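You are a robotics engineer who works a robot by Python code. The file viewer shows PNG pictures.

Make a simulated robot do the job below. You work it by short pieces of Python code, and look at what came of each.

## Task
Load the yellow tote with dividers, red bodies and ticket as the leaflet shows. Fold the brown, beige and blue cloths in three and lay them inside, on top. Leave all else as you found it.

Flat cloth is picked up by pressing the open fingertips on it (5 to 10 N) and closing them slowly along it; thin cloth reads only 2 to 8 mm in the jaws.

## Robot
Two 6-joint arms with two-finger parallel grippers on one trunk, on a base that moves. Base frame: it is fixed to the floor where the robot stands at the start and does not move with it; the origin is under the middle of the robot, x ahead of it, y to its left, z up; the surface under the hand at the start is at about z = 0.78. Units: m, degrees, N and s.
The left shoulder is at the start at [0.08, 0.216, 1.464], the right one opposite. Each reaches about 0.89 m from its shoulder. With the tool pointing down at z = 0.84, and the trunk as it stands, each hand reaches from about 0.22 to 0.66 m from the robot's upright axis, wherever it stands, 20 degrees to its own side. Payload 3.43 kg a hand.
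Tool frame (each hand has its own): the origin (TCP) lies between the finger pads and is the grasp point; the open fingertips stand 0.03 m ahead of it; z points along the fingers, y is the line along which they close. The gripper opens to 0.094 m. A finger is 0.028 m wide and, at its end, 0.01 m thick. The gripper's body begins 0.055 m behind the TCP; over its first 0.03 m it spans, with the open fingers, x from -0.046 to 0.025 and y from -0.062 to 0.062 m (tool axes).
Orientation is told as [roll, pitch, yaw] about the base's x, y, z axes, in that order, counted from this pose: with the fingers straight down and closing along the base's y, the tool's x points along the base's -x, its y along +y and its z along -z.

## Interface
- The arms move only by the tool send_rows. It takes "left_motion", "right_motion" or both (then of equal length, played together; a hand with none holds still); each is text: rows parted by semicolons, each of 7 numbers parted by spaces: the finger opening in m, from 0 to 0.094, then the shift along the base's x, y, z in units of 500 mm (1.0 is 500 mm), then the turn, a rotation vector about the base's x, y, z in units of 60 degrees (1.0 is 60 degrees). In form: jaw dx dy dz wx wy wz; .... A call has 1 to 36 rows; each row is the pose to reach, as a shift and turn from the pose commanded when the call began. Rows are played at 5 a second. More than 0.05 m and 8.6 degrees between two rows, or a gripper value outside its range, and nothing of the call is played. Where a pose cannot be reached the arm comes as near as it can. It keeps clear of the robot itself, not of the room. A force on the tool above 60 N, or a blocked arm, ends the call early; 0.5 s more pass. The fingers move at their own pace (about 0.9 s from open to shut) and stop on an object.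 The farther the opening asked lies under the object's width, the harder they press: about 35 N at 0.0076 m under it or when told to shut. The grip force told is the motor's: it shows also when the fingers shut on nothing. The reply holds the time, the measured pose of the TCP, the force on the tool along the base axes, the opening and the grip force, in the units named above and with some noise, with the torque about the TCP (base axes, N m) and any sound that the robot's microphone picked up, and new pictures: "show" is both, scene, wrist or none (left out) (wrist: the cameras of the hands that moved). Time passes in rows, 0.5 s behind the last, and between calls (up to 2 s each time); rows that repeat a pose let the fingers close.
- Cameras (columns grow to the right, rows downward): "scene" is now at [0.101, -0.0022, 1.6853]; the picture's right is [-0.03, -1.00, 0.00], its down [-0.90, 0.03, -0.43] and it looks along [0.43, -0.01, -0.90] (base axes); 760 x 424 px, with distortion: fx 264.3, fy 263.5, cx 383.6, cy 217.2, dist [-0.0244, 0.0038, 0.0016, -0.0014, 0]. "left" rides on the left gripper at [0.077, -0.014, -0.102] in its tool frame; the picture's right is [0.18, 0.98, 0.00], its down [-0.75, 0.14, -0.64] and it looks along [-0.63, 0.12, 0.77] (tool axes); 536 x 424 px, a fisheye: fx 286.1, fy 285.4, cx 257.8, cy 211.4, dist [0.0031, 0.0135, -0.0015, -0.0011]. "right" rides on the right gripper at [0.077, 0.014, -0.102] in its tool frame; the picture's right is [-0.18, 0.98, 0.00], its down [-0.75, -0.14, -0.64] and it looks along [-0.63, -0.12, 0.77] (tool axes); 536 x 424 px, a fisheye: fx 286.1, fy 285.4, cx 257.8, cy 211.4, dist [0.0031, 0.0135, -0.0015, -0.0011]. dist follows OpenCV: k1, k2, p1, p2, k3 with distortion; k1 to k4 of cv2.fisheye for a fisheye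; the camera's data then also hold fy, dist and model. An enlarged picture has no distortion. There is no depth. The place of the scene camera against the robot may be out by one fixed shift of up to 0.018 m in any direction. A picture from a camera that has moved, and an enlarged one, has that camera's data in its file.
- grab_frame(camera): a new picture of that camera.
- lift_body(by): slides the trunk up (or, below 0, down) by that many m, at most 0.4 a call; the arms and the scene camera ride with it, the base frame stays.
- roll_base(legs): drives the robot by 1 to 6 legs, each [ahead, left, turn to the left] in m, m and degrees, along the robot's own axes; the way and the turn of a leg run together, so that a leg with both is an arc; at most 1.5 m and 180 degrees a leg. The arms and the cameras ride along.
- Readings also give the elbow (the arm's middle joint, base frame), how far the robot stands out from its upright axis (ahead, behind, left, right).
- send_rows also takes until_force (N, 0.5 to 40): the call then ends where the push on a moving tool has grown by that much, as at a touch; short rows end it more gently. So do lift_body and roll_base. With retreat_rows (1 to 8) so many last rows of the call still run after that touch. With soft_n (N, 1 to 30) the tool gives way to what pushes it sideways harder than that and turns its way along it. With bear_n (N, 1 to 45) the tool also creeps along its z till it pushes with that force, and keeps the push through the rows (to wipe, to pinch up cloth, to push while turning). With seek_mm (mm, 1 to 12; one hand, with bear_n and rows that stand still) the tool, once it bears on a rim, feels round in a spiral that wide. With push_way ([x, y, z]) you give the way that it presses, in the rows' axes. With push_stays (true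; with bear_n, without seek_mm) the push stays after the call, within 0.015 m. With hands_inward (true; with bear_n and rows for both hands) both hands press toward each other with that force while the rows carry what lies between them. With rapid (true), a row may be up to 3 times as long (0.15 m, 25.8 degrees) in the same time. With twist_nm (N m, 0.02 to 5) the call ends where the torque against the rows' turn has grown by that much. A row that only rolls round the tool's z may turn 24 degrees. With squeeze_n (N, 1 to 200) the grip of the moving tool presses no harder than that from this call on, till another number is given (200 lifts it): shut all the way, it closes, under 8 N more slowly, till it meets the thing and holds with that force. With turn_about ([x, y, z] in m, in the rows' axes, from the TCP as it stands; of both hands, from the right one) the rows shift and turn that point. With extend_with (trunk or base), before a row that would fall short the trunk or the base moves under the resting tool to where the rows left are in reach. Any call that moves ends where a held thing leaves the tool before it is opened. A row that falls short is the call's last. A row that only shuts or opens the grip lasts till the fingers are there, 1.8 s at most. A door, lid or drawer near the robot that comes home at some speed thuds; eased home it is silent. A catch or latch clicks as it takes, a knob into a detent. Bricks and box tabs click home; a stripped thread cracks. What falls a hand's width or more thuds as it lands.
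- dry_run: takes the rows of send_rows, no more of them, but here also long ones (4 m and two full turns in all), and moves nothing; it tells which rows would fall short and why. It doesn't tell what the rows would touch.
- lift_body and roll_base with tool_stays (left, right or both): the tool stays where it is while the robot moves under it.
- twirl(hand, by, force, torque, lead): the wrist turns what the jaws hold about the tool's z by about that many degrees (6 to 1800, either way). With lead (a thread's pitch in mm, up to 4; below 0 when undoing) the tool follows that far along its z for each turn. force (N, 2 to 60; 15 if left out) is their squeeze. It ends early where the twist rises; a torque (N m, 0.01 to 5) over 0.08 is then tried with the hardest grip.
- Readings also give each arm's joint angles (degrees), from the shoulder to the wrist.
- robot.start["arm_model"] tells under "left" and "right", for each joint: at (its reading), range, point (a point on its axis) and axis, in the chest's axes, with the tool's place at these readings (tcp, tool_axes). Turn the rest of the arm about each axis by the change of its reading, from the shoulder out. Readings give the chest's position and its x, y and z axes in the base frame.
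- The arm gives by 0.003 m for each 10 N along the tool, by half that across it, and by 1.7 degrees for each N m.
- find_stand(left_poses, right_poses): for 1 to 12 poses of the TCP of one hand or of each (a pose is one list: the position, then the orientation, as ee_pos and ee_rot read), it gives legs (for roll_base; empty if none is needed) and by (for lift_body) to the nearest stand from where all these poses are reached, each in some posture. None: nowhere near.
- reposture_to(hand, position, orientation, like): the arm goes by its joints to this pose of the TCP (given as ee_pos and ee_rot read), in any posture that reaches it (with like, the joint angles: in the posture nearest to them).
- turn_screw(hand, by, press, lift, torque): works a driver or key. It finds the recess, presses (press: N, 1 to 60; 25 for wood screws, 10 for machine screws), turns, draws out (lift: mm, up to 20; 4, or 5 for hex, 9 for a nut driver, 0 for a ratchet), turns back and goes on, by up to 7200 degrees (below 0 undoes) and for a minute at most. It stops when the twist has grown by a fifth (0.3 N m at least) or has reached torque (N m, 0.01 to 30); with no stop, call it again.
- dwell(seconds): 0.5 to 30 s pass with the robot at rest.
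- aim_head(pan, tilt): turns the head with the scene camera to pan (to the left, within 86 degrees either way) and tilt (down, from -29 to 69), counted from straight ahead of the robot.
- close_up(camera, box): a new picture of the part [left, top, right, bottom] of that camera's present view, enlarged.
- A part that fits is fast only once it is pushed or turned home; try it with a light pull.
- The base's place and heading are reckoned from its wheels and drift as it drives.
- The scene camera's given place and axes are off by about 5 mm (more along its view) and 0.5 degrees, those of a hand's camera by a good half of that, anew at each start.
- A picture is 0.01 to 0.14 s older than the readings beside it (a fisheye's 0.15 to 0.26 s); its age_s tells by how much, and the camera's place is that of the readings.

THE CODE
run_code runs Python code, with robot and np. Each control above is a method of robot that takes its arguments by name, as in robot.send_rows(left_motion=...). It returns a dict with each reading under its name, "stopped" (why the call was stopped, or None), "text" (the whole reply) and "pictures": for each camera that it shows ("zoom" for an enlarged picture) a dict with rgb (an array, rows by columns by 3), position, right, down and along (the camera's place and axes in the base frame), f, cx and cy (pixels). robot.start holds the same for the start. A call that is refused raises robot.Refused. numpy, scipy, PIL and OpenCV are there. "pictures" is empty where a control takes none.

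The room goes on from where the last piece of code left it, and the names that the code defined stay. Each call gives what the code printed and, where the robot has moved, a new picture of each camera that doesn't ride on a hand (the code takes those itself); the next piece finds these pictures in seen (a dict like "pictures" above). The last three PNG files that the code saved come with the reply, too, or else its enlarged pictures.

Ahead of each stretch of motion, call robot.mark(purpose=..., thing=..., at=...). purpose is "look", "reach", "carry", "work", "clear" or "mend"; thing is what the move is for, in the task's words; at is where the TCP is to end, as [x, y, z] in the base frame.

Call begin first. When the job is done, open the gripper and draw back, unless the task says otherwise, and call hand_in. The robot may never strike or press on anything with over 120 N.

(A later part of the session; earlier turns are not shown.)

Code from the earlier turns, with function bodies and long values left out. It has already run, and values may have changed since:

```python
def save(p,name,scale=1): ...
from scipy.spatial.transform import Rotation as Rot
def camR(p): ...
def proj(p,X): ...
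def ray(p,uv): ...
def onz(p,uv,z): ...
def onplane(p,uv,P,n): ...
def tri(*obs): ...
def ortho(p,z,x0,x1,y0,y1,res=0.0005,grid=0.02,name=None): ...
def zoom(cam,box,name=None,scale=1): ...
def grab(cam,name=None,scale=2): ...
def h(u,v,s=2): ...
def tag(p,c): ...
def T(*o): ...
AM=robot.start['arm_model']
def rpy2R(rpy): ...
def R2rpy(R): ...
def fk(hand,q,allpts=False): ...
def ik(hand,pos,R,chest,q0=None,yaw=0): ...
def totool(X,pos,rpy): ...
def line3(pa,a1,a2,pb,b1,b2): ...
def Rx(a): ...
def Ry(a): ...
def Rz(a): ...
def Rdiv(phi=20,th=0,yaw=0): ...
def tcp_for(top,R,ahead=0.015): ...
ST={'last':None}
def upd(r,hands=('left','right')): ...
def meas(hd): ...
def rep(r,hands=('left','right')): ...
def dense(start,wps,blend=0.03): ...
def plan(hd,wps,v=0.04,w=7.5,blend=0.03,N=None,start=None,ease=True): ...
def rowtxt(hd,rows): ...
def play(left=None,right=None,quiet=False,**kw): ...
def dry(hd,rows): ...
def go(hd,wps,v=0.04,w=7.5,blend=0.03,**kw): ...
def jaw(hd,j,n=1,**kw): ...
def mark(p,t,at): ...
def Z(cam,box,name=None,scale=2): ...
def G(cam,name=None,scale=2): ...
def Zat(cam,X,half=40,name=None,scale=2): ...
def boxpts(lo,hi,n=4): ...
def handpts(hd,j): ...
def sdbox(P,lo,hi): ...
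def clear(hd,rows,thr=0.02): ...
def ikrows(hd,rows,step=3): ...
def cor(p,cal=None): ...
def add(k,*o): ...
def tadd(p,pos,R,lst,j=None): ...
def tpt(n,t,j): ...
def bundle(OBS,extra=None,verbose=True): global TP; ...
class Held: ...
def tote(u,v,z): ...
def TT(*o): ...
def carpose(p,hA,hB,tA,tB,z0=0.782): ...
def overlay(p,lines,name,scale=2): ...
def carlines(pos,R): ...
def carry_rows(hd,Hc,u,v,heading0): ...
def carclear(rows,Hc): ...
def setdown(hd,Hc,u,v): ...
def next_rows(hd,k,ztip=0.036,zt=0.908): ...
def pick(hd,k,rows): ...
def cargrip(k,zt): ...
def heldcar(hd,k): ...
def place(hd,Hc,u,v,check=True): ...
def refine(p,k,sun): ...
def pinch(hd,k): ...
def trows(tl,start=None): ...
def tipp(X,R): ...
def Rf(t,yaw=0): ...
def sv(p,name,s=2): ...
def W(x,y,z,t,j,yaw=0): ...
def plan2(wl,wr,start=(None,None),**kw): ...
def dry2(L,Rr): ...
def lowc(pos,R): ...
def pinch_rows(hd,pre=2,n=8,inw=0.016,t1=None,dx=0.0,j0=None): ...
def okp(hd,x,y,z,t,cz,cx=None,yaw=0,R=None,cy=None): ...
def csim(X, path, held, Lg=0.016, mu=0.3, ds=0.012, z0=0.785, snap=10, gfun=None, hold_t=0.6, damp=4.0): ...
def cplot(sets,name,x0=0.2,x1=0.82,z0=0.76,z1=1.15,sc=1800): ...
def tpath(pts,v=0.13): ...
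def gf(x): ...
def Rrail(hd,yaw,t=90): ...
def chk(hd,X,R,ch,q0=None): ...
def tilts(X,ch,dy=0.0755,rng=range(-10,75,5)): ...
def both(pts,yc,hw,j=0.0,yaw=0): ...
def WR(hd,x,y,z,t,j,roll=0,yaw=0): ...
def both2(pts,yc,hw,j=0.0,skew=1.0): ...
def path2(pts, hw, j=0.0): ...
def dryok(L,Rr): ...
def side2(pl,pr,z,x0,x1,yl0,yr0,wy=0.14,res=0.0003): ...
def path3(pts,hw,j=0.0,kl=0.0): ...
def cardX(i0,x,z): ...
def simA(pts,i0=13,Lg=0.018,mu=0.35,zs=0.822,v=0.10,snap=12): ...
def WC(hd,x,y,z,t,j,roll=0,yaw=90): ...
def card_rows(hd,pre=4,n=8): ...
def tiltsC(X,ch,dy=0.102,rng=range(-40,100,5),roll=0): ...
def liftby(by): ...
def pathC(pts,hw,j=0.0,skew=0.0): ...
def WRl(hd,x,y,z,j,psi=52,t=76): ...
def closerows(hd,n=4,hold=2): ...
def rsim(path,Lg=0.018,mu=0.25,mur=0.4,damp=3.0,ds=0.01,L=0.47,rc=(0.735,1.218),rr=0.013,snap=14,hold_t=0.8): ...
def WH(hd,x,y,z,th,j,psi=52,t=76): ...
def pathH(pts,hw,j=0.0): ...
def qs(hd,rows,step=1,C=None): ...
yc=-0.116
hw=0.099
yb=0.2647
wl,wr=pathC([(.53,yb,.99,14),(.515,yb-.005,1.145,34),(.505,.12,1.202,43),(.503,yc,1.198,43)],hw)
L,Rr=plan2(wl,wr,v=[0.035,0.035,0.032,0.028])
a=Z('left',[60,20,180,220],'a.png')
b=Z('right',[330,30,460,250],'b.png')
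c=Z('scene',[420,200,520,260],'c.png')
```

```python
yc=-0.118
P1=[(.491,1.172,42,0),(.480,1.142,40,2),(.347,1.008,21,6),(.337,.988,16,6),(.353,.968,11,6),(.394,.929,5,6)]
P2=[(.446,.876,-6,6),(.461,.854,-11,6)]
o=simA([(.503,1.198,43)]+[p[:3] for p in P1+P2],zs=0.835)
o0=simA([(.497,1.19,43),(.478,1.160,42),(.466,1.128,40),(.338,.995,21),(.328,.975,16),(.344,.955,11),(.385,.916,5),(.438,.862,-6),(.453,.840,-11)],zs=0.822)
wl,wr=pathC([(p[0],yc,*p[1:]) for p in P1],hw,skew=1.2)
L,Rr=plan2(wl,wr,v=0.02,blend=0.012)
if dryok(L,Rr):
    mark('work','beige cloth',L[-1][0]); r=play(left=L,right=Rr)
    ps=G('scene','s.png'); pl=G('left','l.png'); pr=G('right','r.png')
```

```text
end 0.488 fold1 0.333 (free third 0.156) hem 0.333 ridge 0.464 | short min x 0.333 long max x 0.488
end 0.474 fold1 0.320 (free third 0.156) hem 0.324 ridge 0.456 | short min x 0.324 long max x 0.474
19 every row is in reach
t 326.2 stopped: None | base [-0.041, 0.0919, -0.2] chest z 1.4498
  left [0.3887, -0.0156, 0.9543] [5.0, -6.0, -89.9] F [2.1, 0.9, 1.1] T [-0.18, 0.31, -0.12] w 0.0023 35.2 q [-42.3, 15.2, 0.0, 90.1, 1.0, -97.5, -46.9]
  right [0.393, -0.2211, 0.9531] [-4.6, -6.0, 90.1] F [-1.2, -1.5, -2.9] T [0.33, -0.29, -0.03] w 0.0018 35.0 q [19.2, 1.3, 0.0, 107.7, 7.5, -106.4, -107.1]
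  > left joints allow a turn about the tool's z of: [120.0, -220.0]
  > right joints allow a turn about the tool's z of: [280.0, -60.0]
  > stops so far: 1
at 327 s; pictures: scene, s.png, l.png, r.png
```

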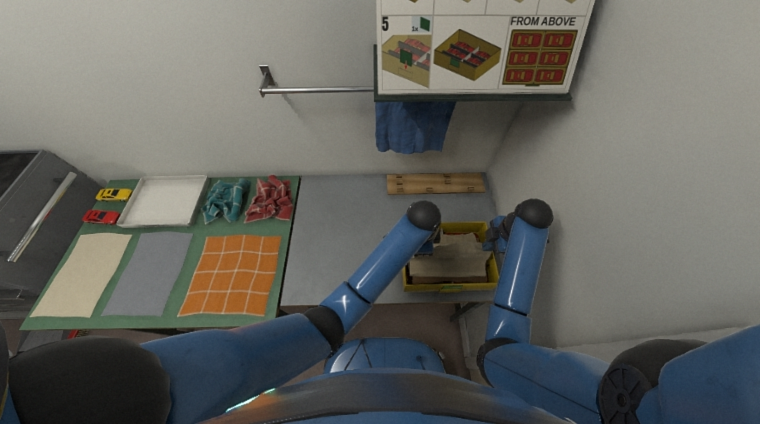

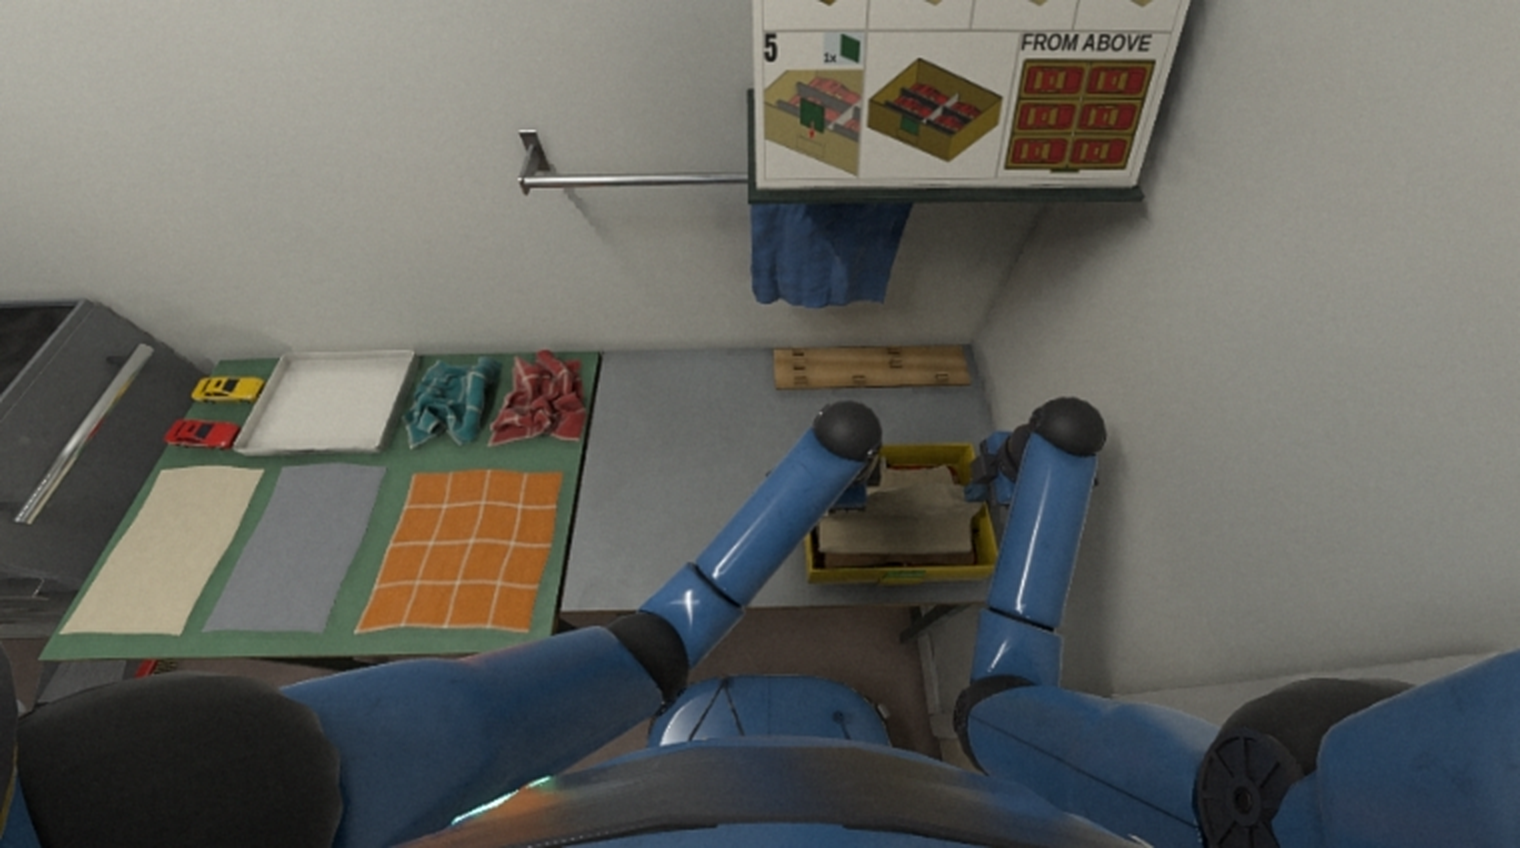

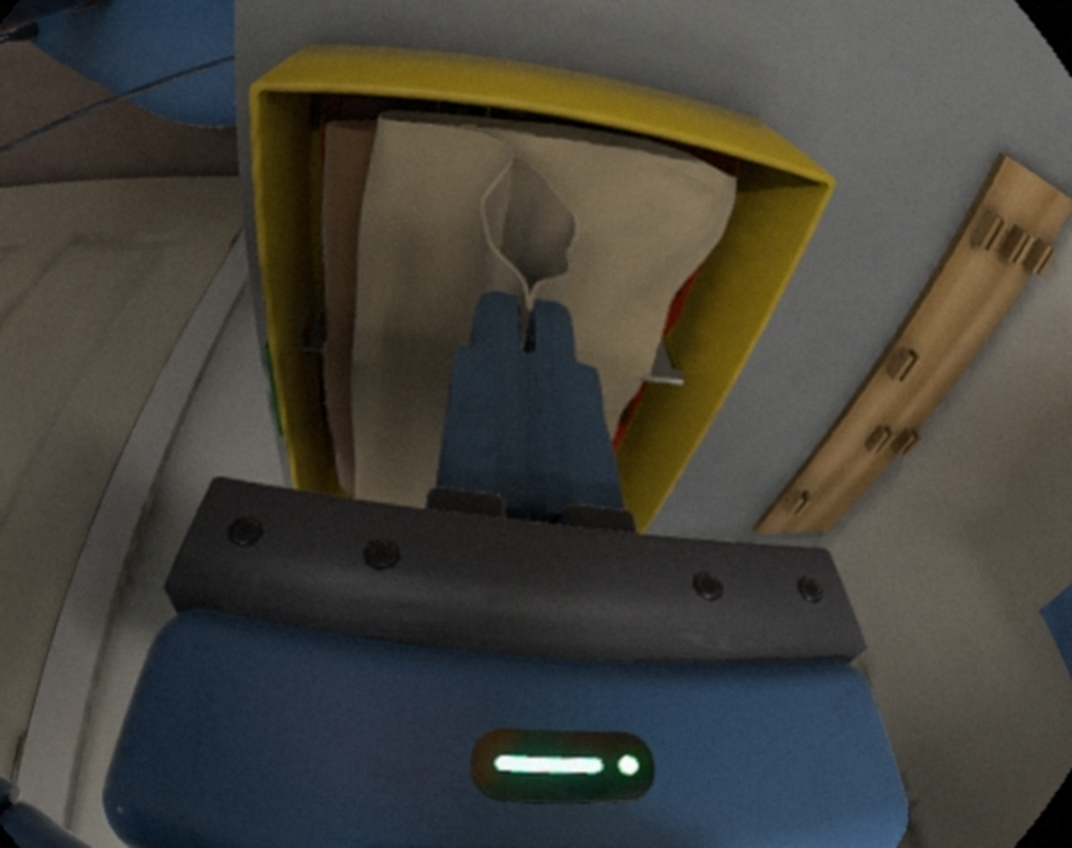

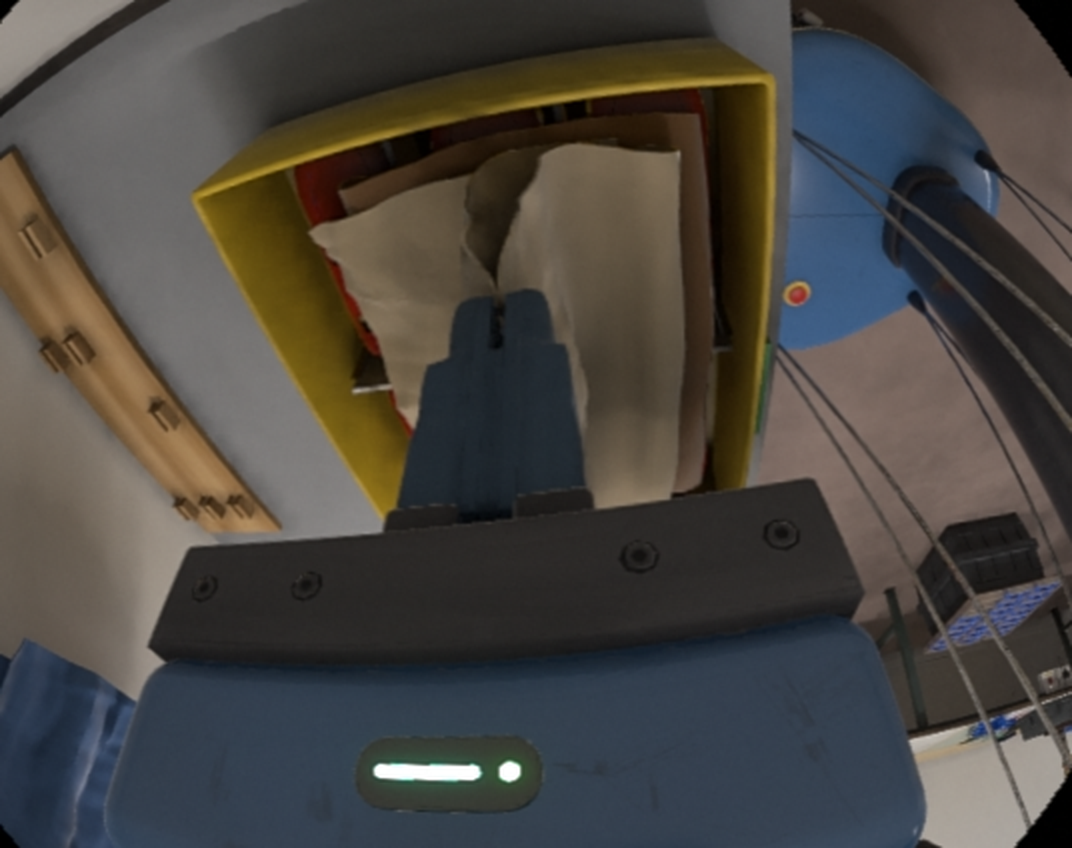

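```python
a=Z('left',[170,40,380,170],'a.png'); b=Z('right',[140,50,360,170],'b.png')
for nm,p,uv,z in (('L fold',pl,(381,116),.845),('L end',pl,(735,178),.838),('L flap',pl,(515,160),.85),('R fold',pr,(678,153),.845),('R end',pr,(310,233),.838),('R flap',pr,(550,150),.85)): print(nm,onz(cor(p),h(*uv),z).round(3))
```

```text
L fold [0.341 0.017 0.845]
L end [0.482 0.016 0.838]
L flap [0.39  0.008 0.85 ]
R fold [ 0.335 -0.234  0.845]
R end [ 0.488 -0.222  0.838]
R flap [ 0.381 -0.243  0.85 ]
at 327 s; pictures: a.png, b.png
```

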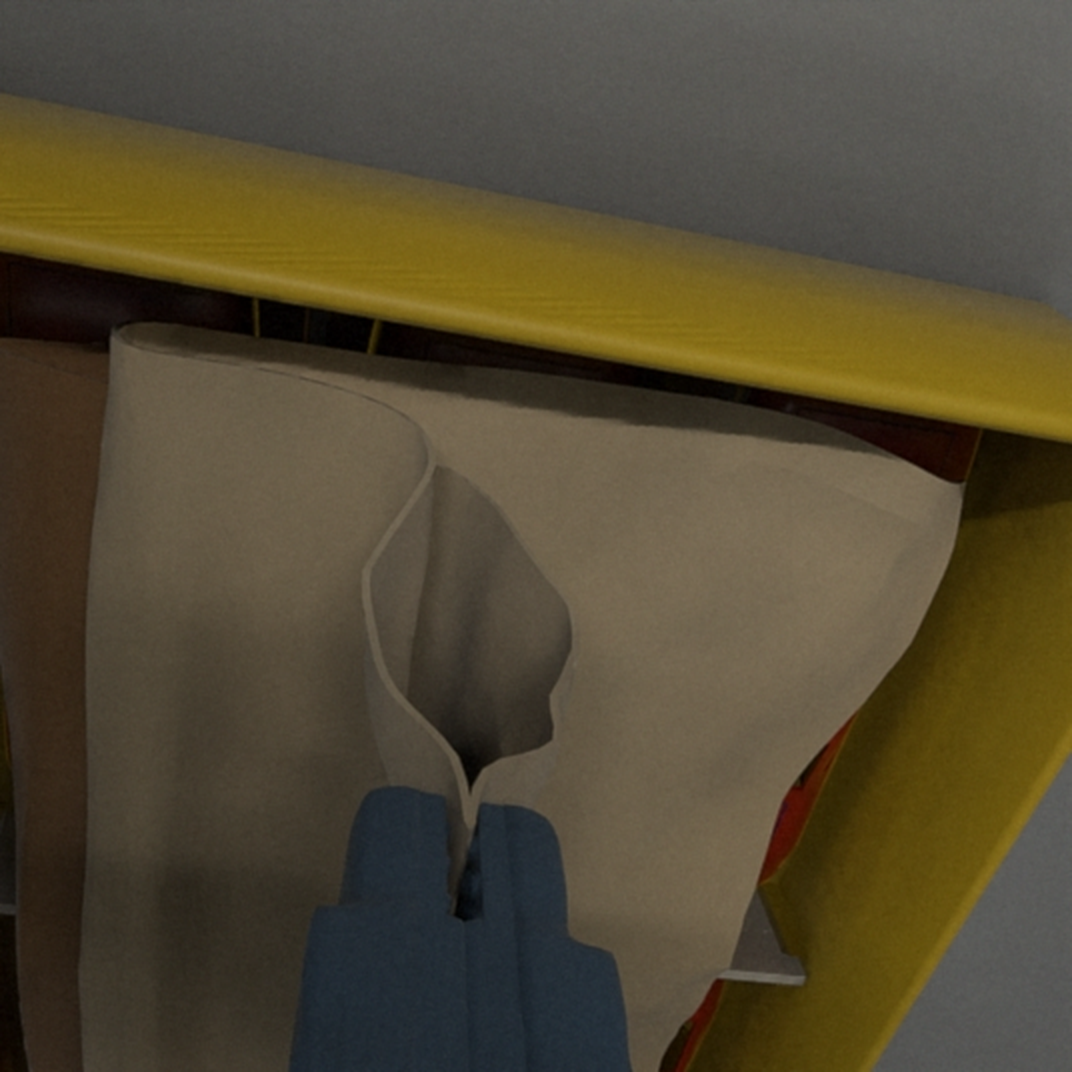

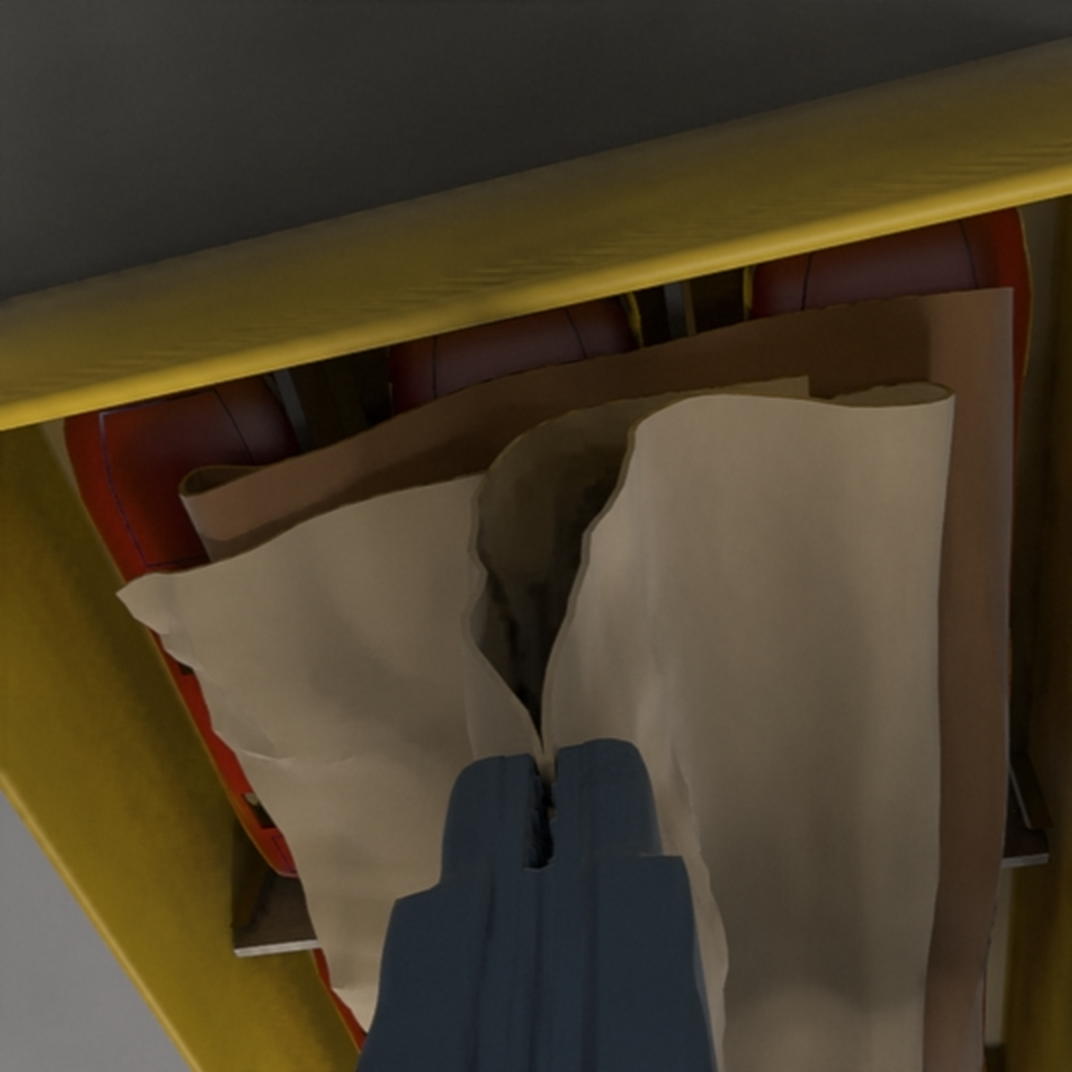

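```python
wl,wr=pathC([(.460,yc+.002,.879,-6,6),(.478,yc+.002,.856,-11,6)],hw,skew=0.8)
L,Rr=plan2(wl,wr,v=0.018,blend=0.012)
if dryok(L,Rr):
    mark('work','beige cloth',L[-1][0]); r=play(left=L,right=Rr)
    pl=G('left','l.png'); pr=G('right','r.png')
```

```text
8 every row is in reach
t 328.7 stopped: None | base [-0.041, 0.0919, -0.2] chest z 1.4498
  left [0.4817, -0.0134, 0.8806] [-10.8, -6.2, -89.9] F [0.1, 0.8, 0.2] T [-0.1, -0.09, -0.11] w 0.0023 35.6 q [-31.8, 41.9, 0.0, 32.0, 11.0, -80.0, -60.9]
  right [0.4843, -0.219, 0.8797] [11.3, -6.1, 90.3] F [0.5, -0.4, -2.0] T [0.15, 0.0, -0.15] w 0.0018 34.9 q [13.2, 24.5, 0.0, 62.2, 3.1, -99.1, -104.2]
  > left joints allow a turn about the tool's z of: [110.0, -230.0]
  > right joints allow a turn about the tool's z of: [270.0, -60.0]
  > stops so far: 1
at 329 s; pictures: scene, l.png, r.png
```

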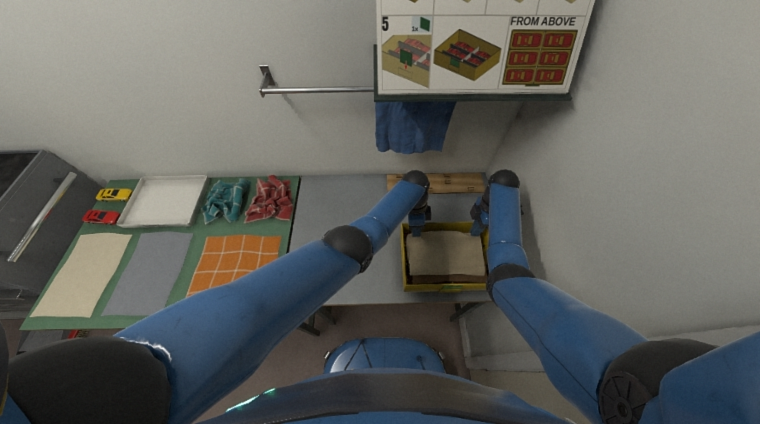

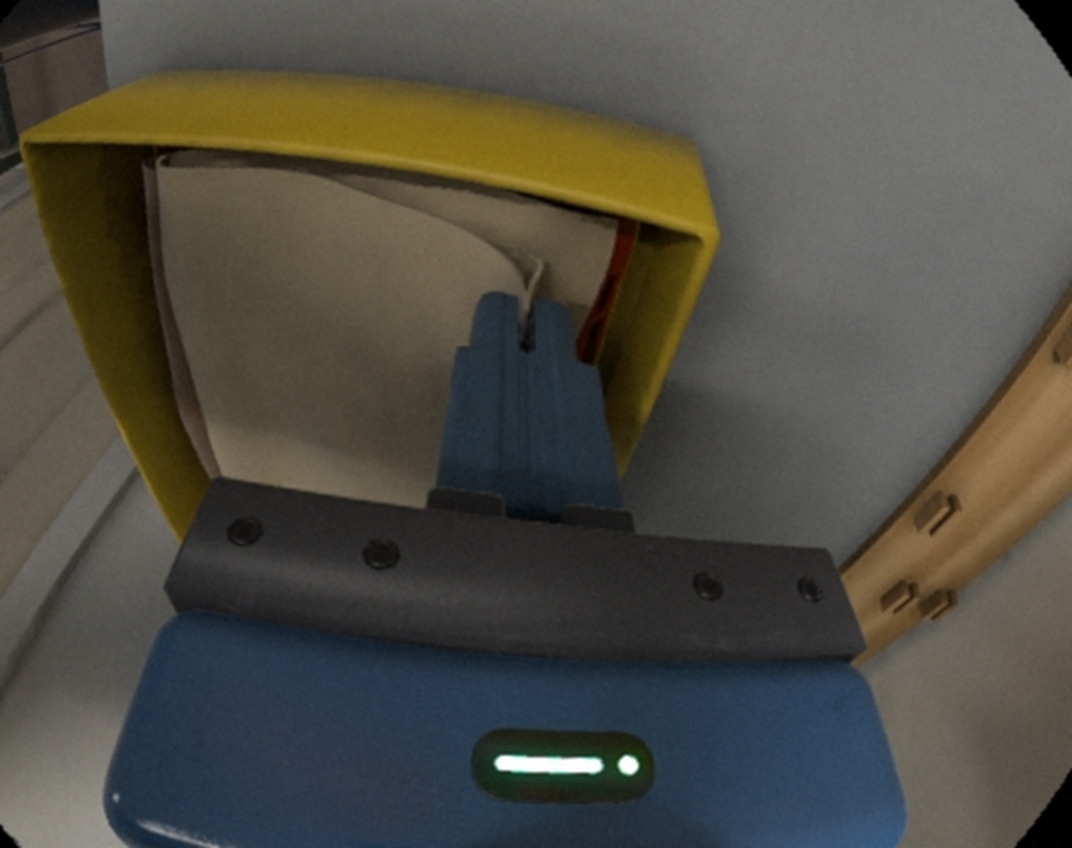

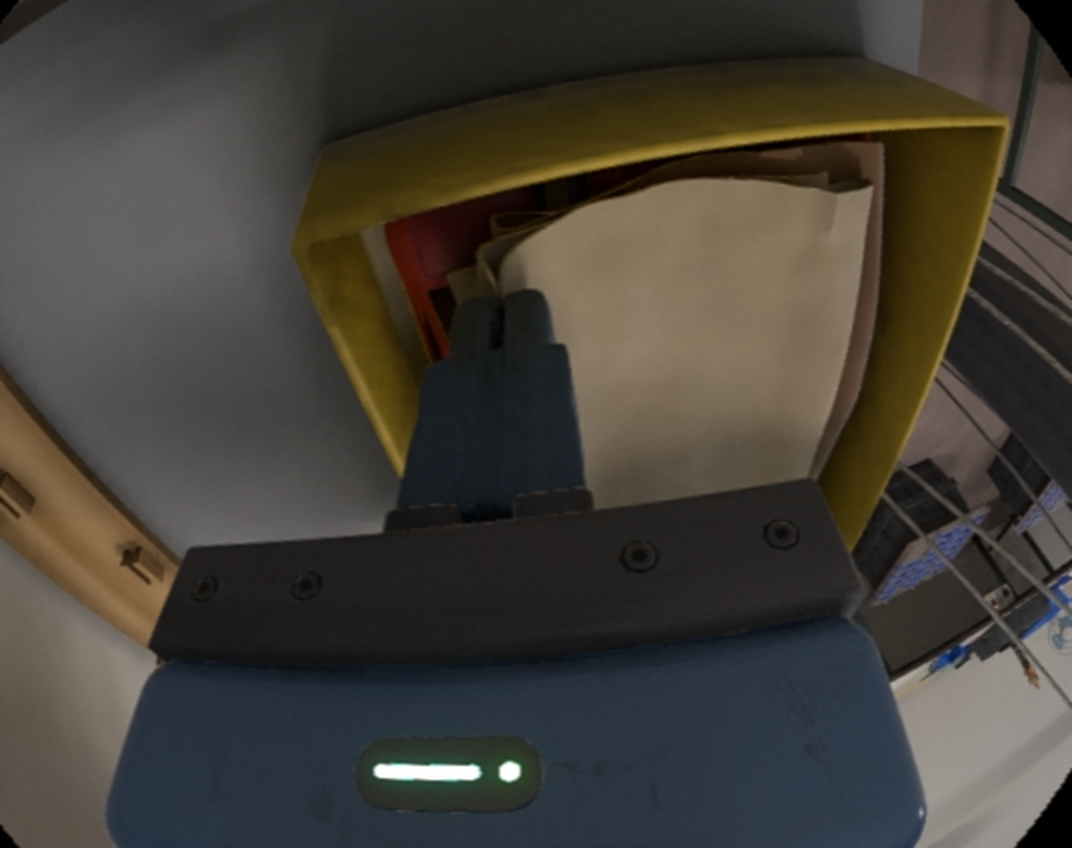

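```python
def jpts(hd,q,C):
    m=AM[hd];T=np.eye(3);t=np.zeros(3);o=[]
    for i in range(7):
        P=np.array(m['point'][i],float);A=np.array(m['axis'][i],float);o.append(T@P+t+C)
        if np.linalg.norm(A)<1e-6: continue
        Ri=Rot.from_rotvec(A/np.linalg.norm(A)*np.radians(q[i]-m['at'][i])).as_matrix()
        t=t+T@(P-Ri@P);T=T@Ri
    return np.array(o)
C=np.array(ST['last']['chest position'])
print(jpts('right',ST['last']['right_joint angles'],C).round(3),ST['last']['right_elbow'])
def chk(hd,rows,C=None,step=2):
    C=np.array(ST['last']['chest position']) if C is None else C;q=ST['last'][hd+'_joint angles']
    for i,(p,R,j) in enumerate(rows):
        q,e=ik(hd,p,R,C,q);J=jpts(hd,q,C)
        if i%step==0 or i==len(rows)-1: print(i+1,q[[0,1,3,4,5,6]].round(0).astype(int).tolist(),round(float(e),1),'elb',J[3].round(3),'wr',J[5].round(3),'cam',(p+R@[0.077,0,-0.102]).round(3),'tip',(p+R[:,2]*.03).round(3))
def backoff(w,d): return (w[0]-w[1][:,2]*d,w[1],w[2])
BL=WRl('left',.741,.082,1.006,.04); BR=WRl('right',.731,-.071,1.010,.04,48,67)
wl,wr=pathC([(.481,yc+.002,.858,-11,6),(.493,yc+.002,.874,-8,6),(.501,yc+.002,.905,-3,6)],hw,0.018,skew=0.8)
L0,R0=[list(wl[0])]*3,[list(wr[0])]*3
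def mid(a,b,f,tip,j):
    R=(Rot.from_rotvec((Rot.from_matrix(b[1])*Rot.from_matrix(a[1]).inv()).as_rotvec()*f)*Rot.from_matrix(a[1])).as_matrix();return (tipp(tip,R),R,j)
hl,hr=backoff(BL,.06),backoff(BR,.06)
L1,R1=plan2(wl[1:]+[mid(wl[2],hl,.55,(.60,.085,.99),.04),hl],wr[1:]+[mid(wr[2],hr,.55,(.60,-.145,.995),.04),hr],start=(L0[-1],R0[-1]),v=[.015,.025,.04,.035],blend=0.015)
chk('right',R0+R1);chk('left',L0+L1,step=4)
dryok(L0+L1,R0+R1)
```

```text
[[ 0.04  -0.123  1.552]
 [ 0.041 -0.123  1.45 ]
 [ 0.084 -0.133  1.351]
 [ 0.22  -0.165  1.136]
 [ 0.316 -0.188  1.093]
 [ 0.526 -0.237  1.08 ]
 [ 0.512 -0.23   1.012]] [0.218, -0.166, 1.135]
1 [13, 25, 63, 3, -100, -104] 0.0 elb [ 0.22  -0.166  1.136] wr [ 0.527 -0.239  1.087] cam [ 0.508 -0.305  0.979] tip [ 0.482 -0.215  0.858]
3 [13, 25, 63, 3, -100, -104] 0.0 elb [ 0.22  -0.166  1.136] wr [ 0.527 -0.239  1.087] cam [ 0.508 -0.305  0.979] tip [ 0.482 -0.215  0.858]
5 [13, 24, 68, 4, -101, -103] 0.0 elb [ 0.216 -0.165  1.133] wr [ 0.526 -0.239  1.109] cam [ 0.512 -0.305  0.999] tip [ 0.495 -0.215  0.877]
7 [15, 23, 77, 10, -103, -100] 0.0 elb [ 0.209 -0.167  1.13 ] wr [ 0.518 -0.247  1.147] cam [ 0.513 -0.305  1.032] tip [ 0.515 -0.206  0.916]
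9 [16, 25, 77, 22, -101, -92] 0.0 elb [ 0.219 -0.175  1.137] wr [ 0.525 -0.263  1.165] cam [ 0.523 -0.299  1.041] tip [ 0.547 -0.181  0.946]
11 [17, 26, 76, 33, -97, -85] 0.0 elb [ 0.225 -0.18   1.141] wr [ 0.528 -0.274  1.174] cam [ 0.534 -0.286  1.046] tip [ 0.58  -0.159  0.976]
13 [18, 27, 74, 43, -89, -79] 0.0 elb [ 0.229 -0.183  1.144] wr [ 0.532 -0.28   1.17 ] cam [ 0.548 -0.27   1.043] tip [ 0.615 -0.139  1.001]
15 [18, 28, 69, 53, -79, -77] 0.0 elb [ 0.235 -0.185  1.148] wr [ 0.54  -0.282  1.15 ] cam [ 0.568 -0.251  1.028] tip [ 0.653 -0.125  1.016]
17 [17, 29, 63, 62, -69, -78] 0.0 elb [ 0.242 -0.183  1.153] wr [ 0.548 -0.275  1.13 ] cam [ 0.588 -0.229  1.016] tip [ 0.688 -0.114  1.031]
18 [16, 30, 62, 64, -67, -78] 0.0 elb [ 0.244 -0.183  1.154] wr [ 0.549 -0.273  1.125] cam [ 0.593 -0.225  1.014] tip [ 0.694 -0.112  1.033]
1 [-32, 43, 31, 11, -80, -61] 0.0 elb [0.274 0.163 1.212] wr [0.525 0.007 1.087] cam [0.505 0.073 0.979] tip [ 0.48  -0.017  0.858]
5 [-32, 40, 42, 9, -85, -59] 0.0 elb [0.26  0.171 1.194] wr [0.522 0.007 1.111] cam [0.509 0.073 1.001] tip [ 0.493 -0.017  0.879]
9 [-21, 27, 72, 20, -85, -60] 0.0 elb [0.225 0.238 1.144] wr [0.524 0.125 1.159] cam [0.524 0.154 1.033] tip [0.548 0.031 0.945]
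13 [-7, 23, 76, 42, -71, -66] 0.0 elb [0.218 0.288 1.132] wr [0.535 0.251 1.146] cam [0.556 0.229 1.021] tip [0.618 0.092 0.995]
17 [0, 29, 55, 74, -53, -85] 0.0 elb [0.25  0.307 1.152] wr [0.562 0.305 1.084] cam [0.609 0.243 0.981] tip [0.698 0.125 1.018]
18 [0, 30, 52, 78, -51, -88] 0.0 elb [0.255 0.308 1.155] wr [0.565 0.308 1.077] cam [0.615 0.243 0.978] tip [0.705 0.128 1.021]
18 every row is in reach
at 329 s; pictures: scene
```

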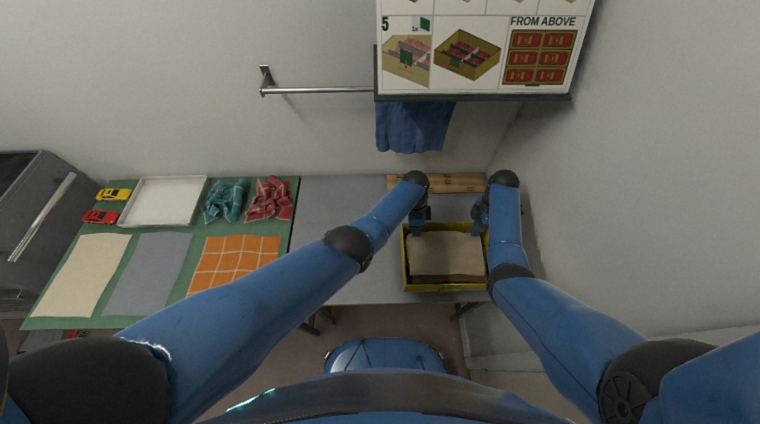

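```python
wl,wr=pathC([(.481,yc+.002,.858,-11,6),(.493,yc+.002,.874,-8,6),(.503,yc+.002,.915,-2,6)],hw,0.018,skew=0.8)
L1,R1=plan2(wl[1:],wr[1:],start=(L0[-1],R0[-1]),v=[.015,.025],blend=0.01)
mark('clear','beige cloth',L1[-1][0]); r=play(left=L0+L1,right=R0+R1)
ps=G('scene','s.png'); pl=G('left','l.png'); pr=G('right','r.png')
```

```text
t 330.7 stopped: None | base [-0.041, 0.0919, -0.2] chest z 1.4498
  left [0.5018, -0.0136, 0.9405] [-2.0, -6.3, -89.9] F [1.5, -0.2, 2.2] T [0.07, 0.11, -0.26] w 0.0184 0.1 q [-32.4, 34.5, 0.0, 57.1, 6.3, -89.9, -57.2]
  right [0.5052, -0.2188, 0.939] [2.7, -5.9, 90.4] F [-1.3, -0.6, -3.7] T [0.14, -0.1, -0.12] w 0.0178 0.0 q [13.5, 21.9, 0.0, 77.5, 5.2, -103.4, -103.3]
  > left joints allow a turn about the tool's z of: [110.0, -230.0]
  > right joints allow a turn about the tool's z of: [270.0, -60.0]
  > stops so far: 1
at 331 s; pictures: scene, s.png, l.png, r.png
```

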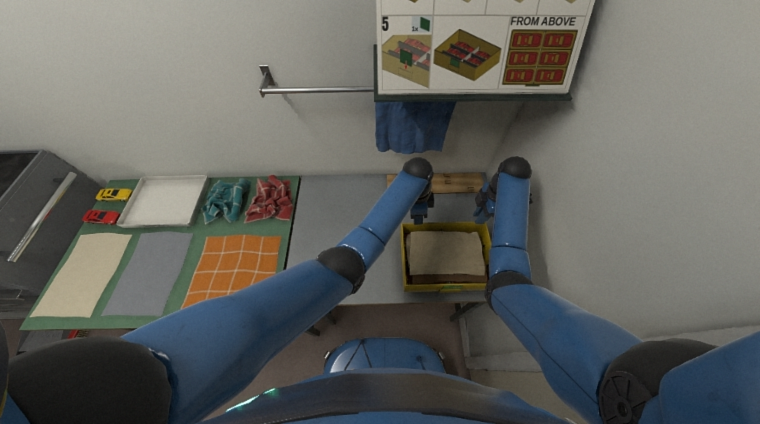

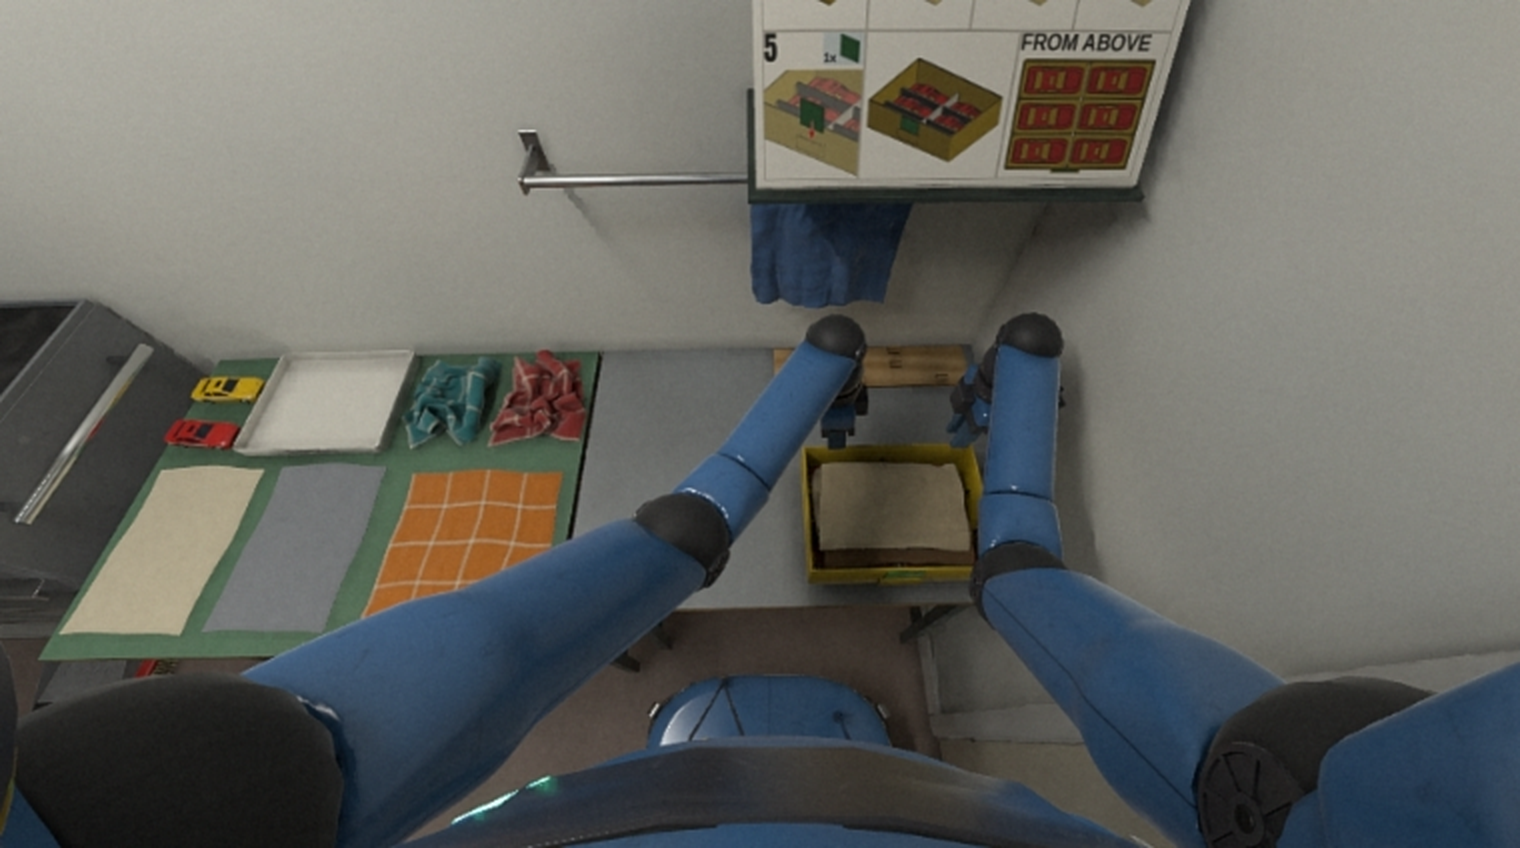

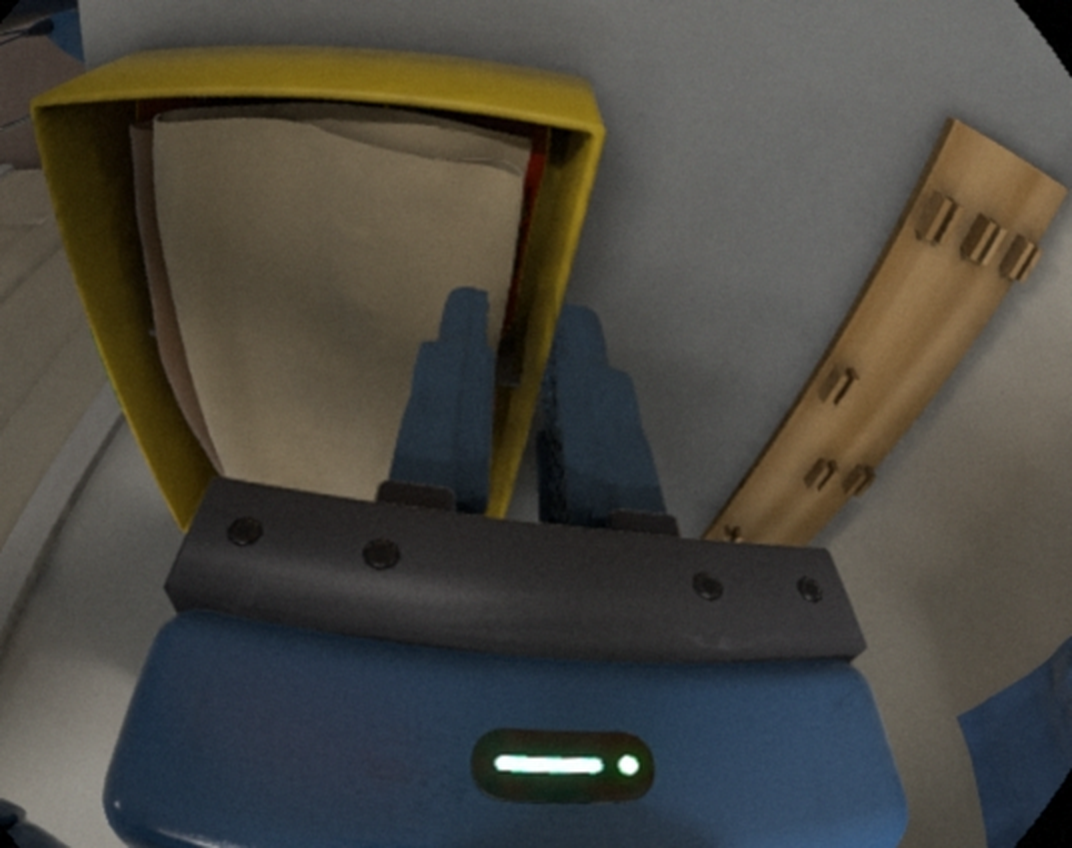

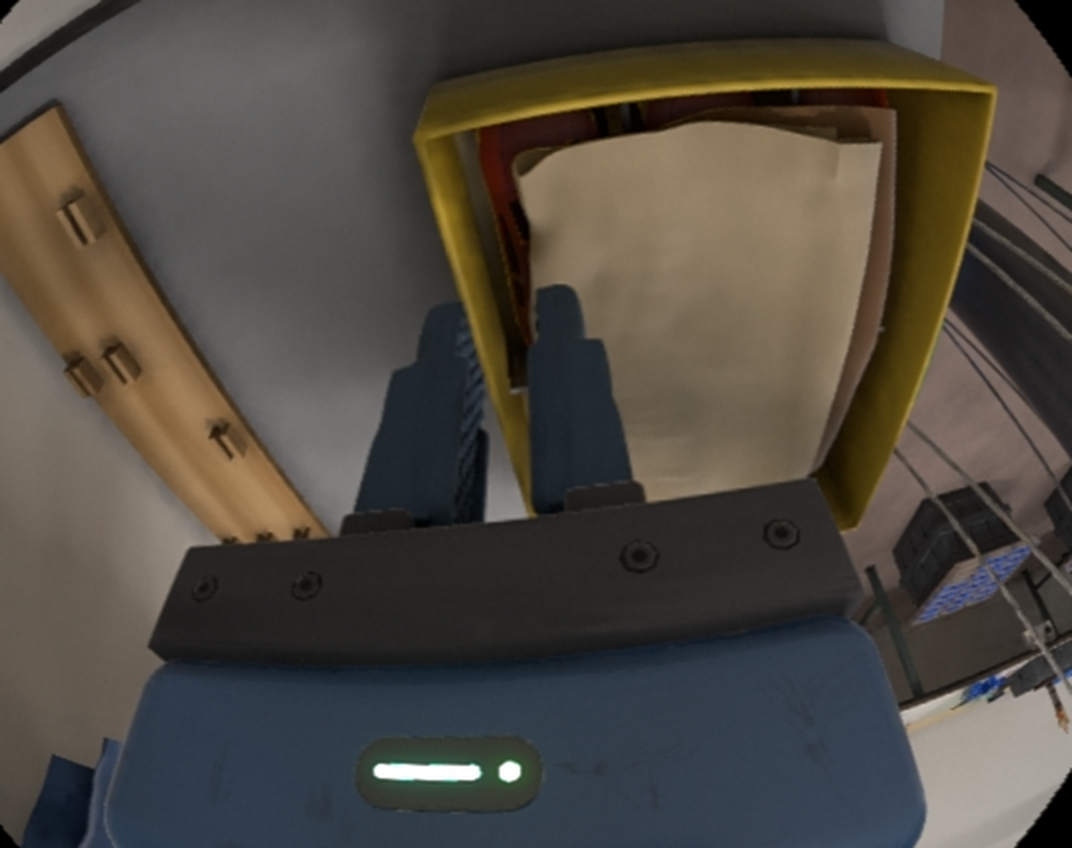

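```python
a=Z('scene',[390,212,510,298],'a.png'); b=Z('left',[50,20,290,120],'b.png'); c=Z('scene',[360,110,470,170],'c.png')
print('beige far right',TT((ps,956,465),(pr,520,178)))
print('beige far left',TT((ps,821,463),(pl,523,178)))
print('beige near left',TT((ps,820,549),(pl,154,120)))
print('beige near right',TT((ps,969,548),(pr,881,145)))
for uv,x in (((757,302),.729),((884,303),.720)):
    o=np.array(cor(ps)['position']);d=ray(cor(ps),h(*uv));d=d[1] if isinstance(d,tuple) else d;print((o+d*(x-o[0])/d[0]).round(3))
```

```text
beige far right (array([ 0.4914, -0.2332,  0.8393]), [0.0015, 0.0015])
beige far left (array([0.4951, 0.0026, 0.8375]), [0.0004, 0.0004])
beige near left (array([0.3418, 0.0109, 0.8334]), [0.0004, 0.0004])
beige near right (array([ 0.3419, -0.2306,  0.8347]), [0.0002, 0.0002])
[0.729 0.114 0.992]
[ 0.72  -0.103  0.998]
at 331 s; pictures: a.png, b.png, c.png
```

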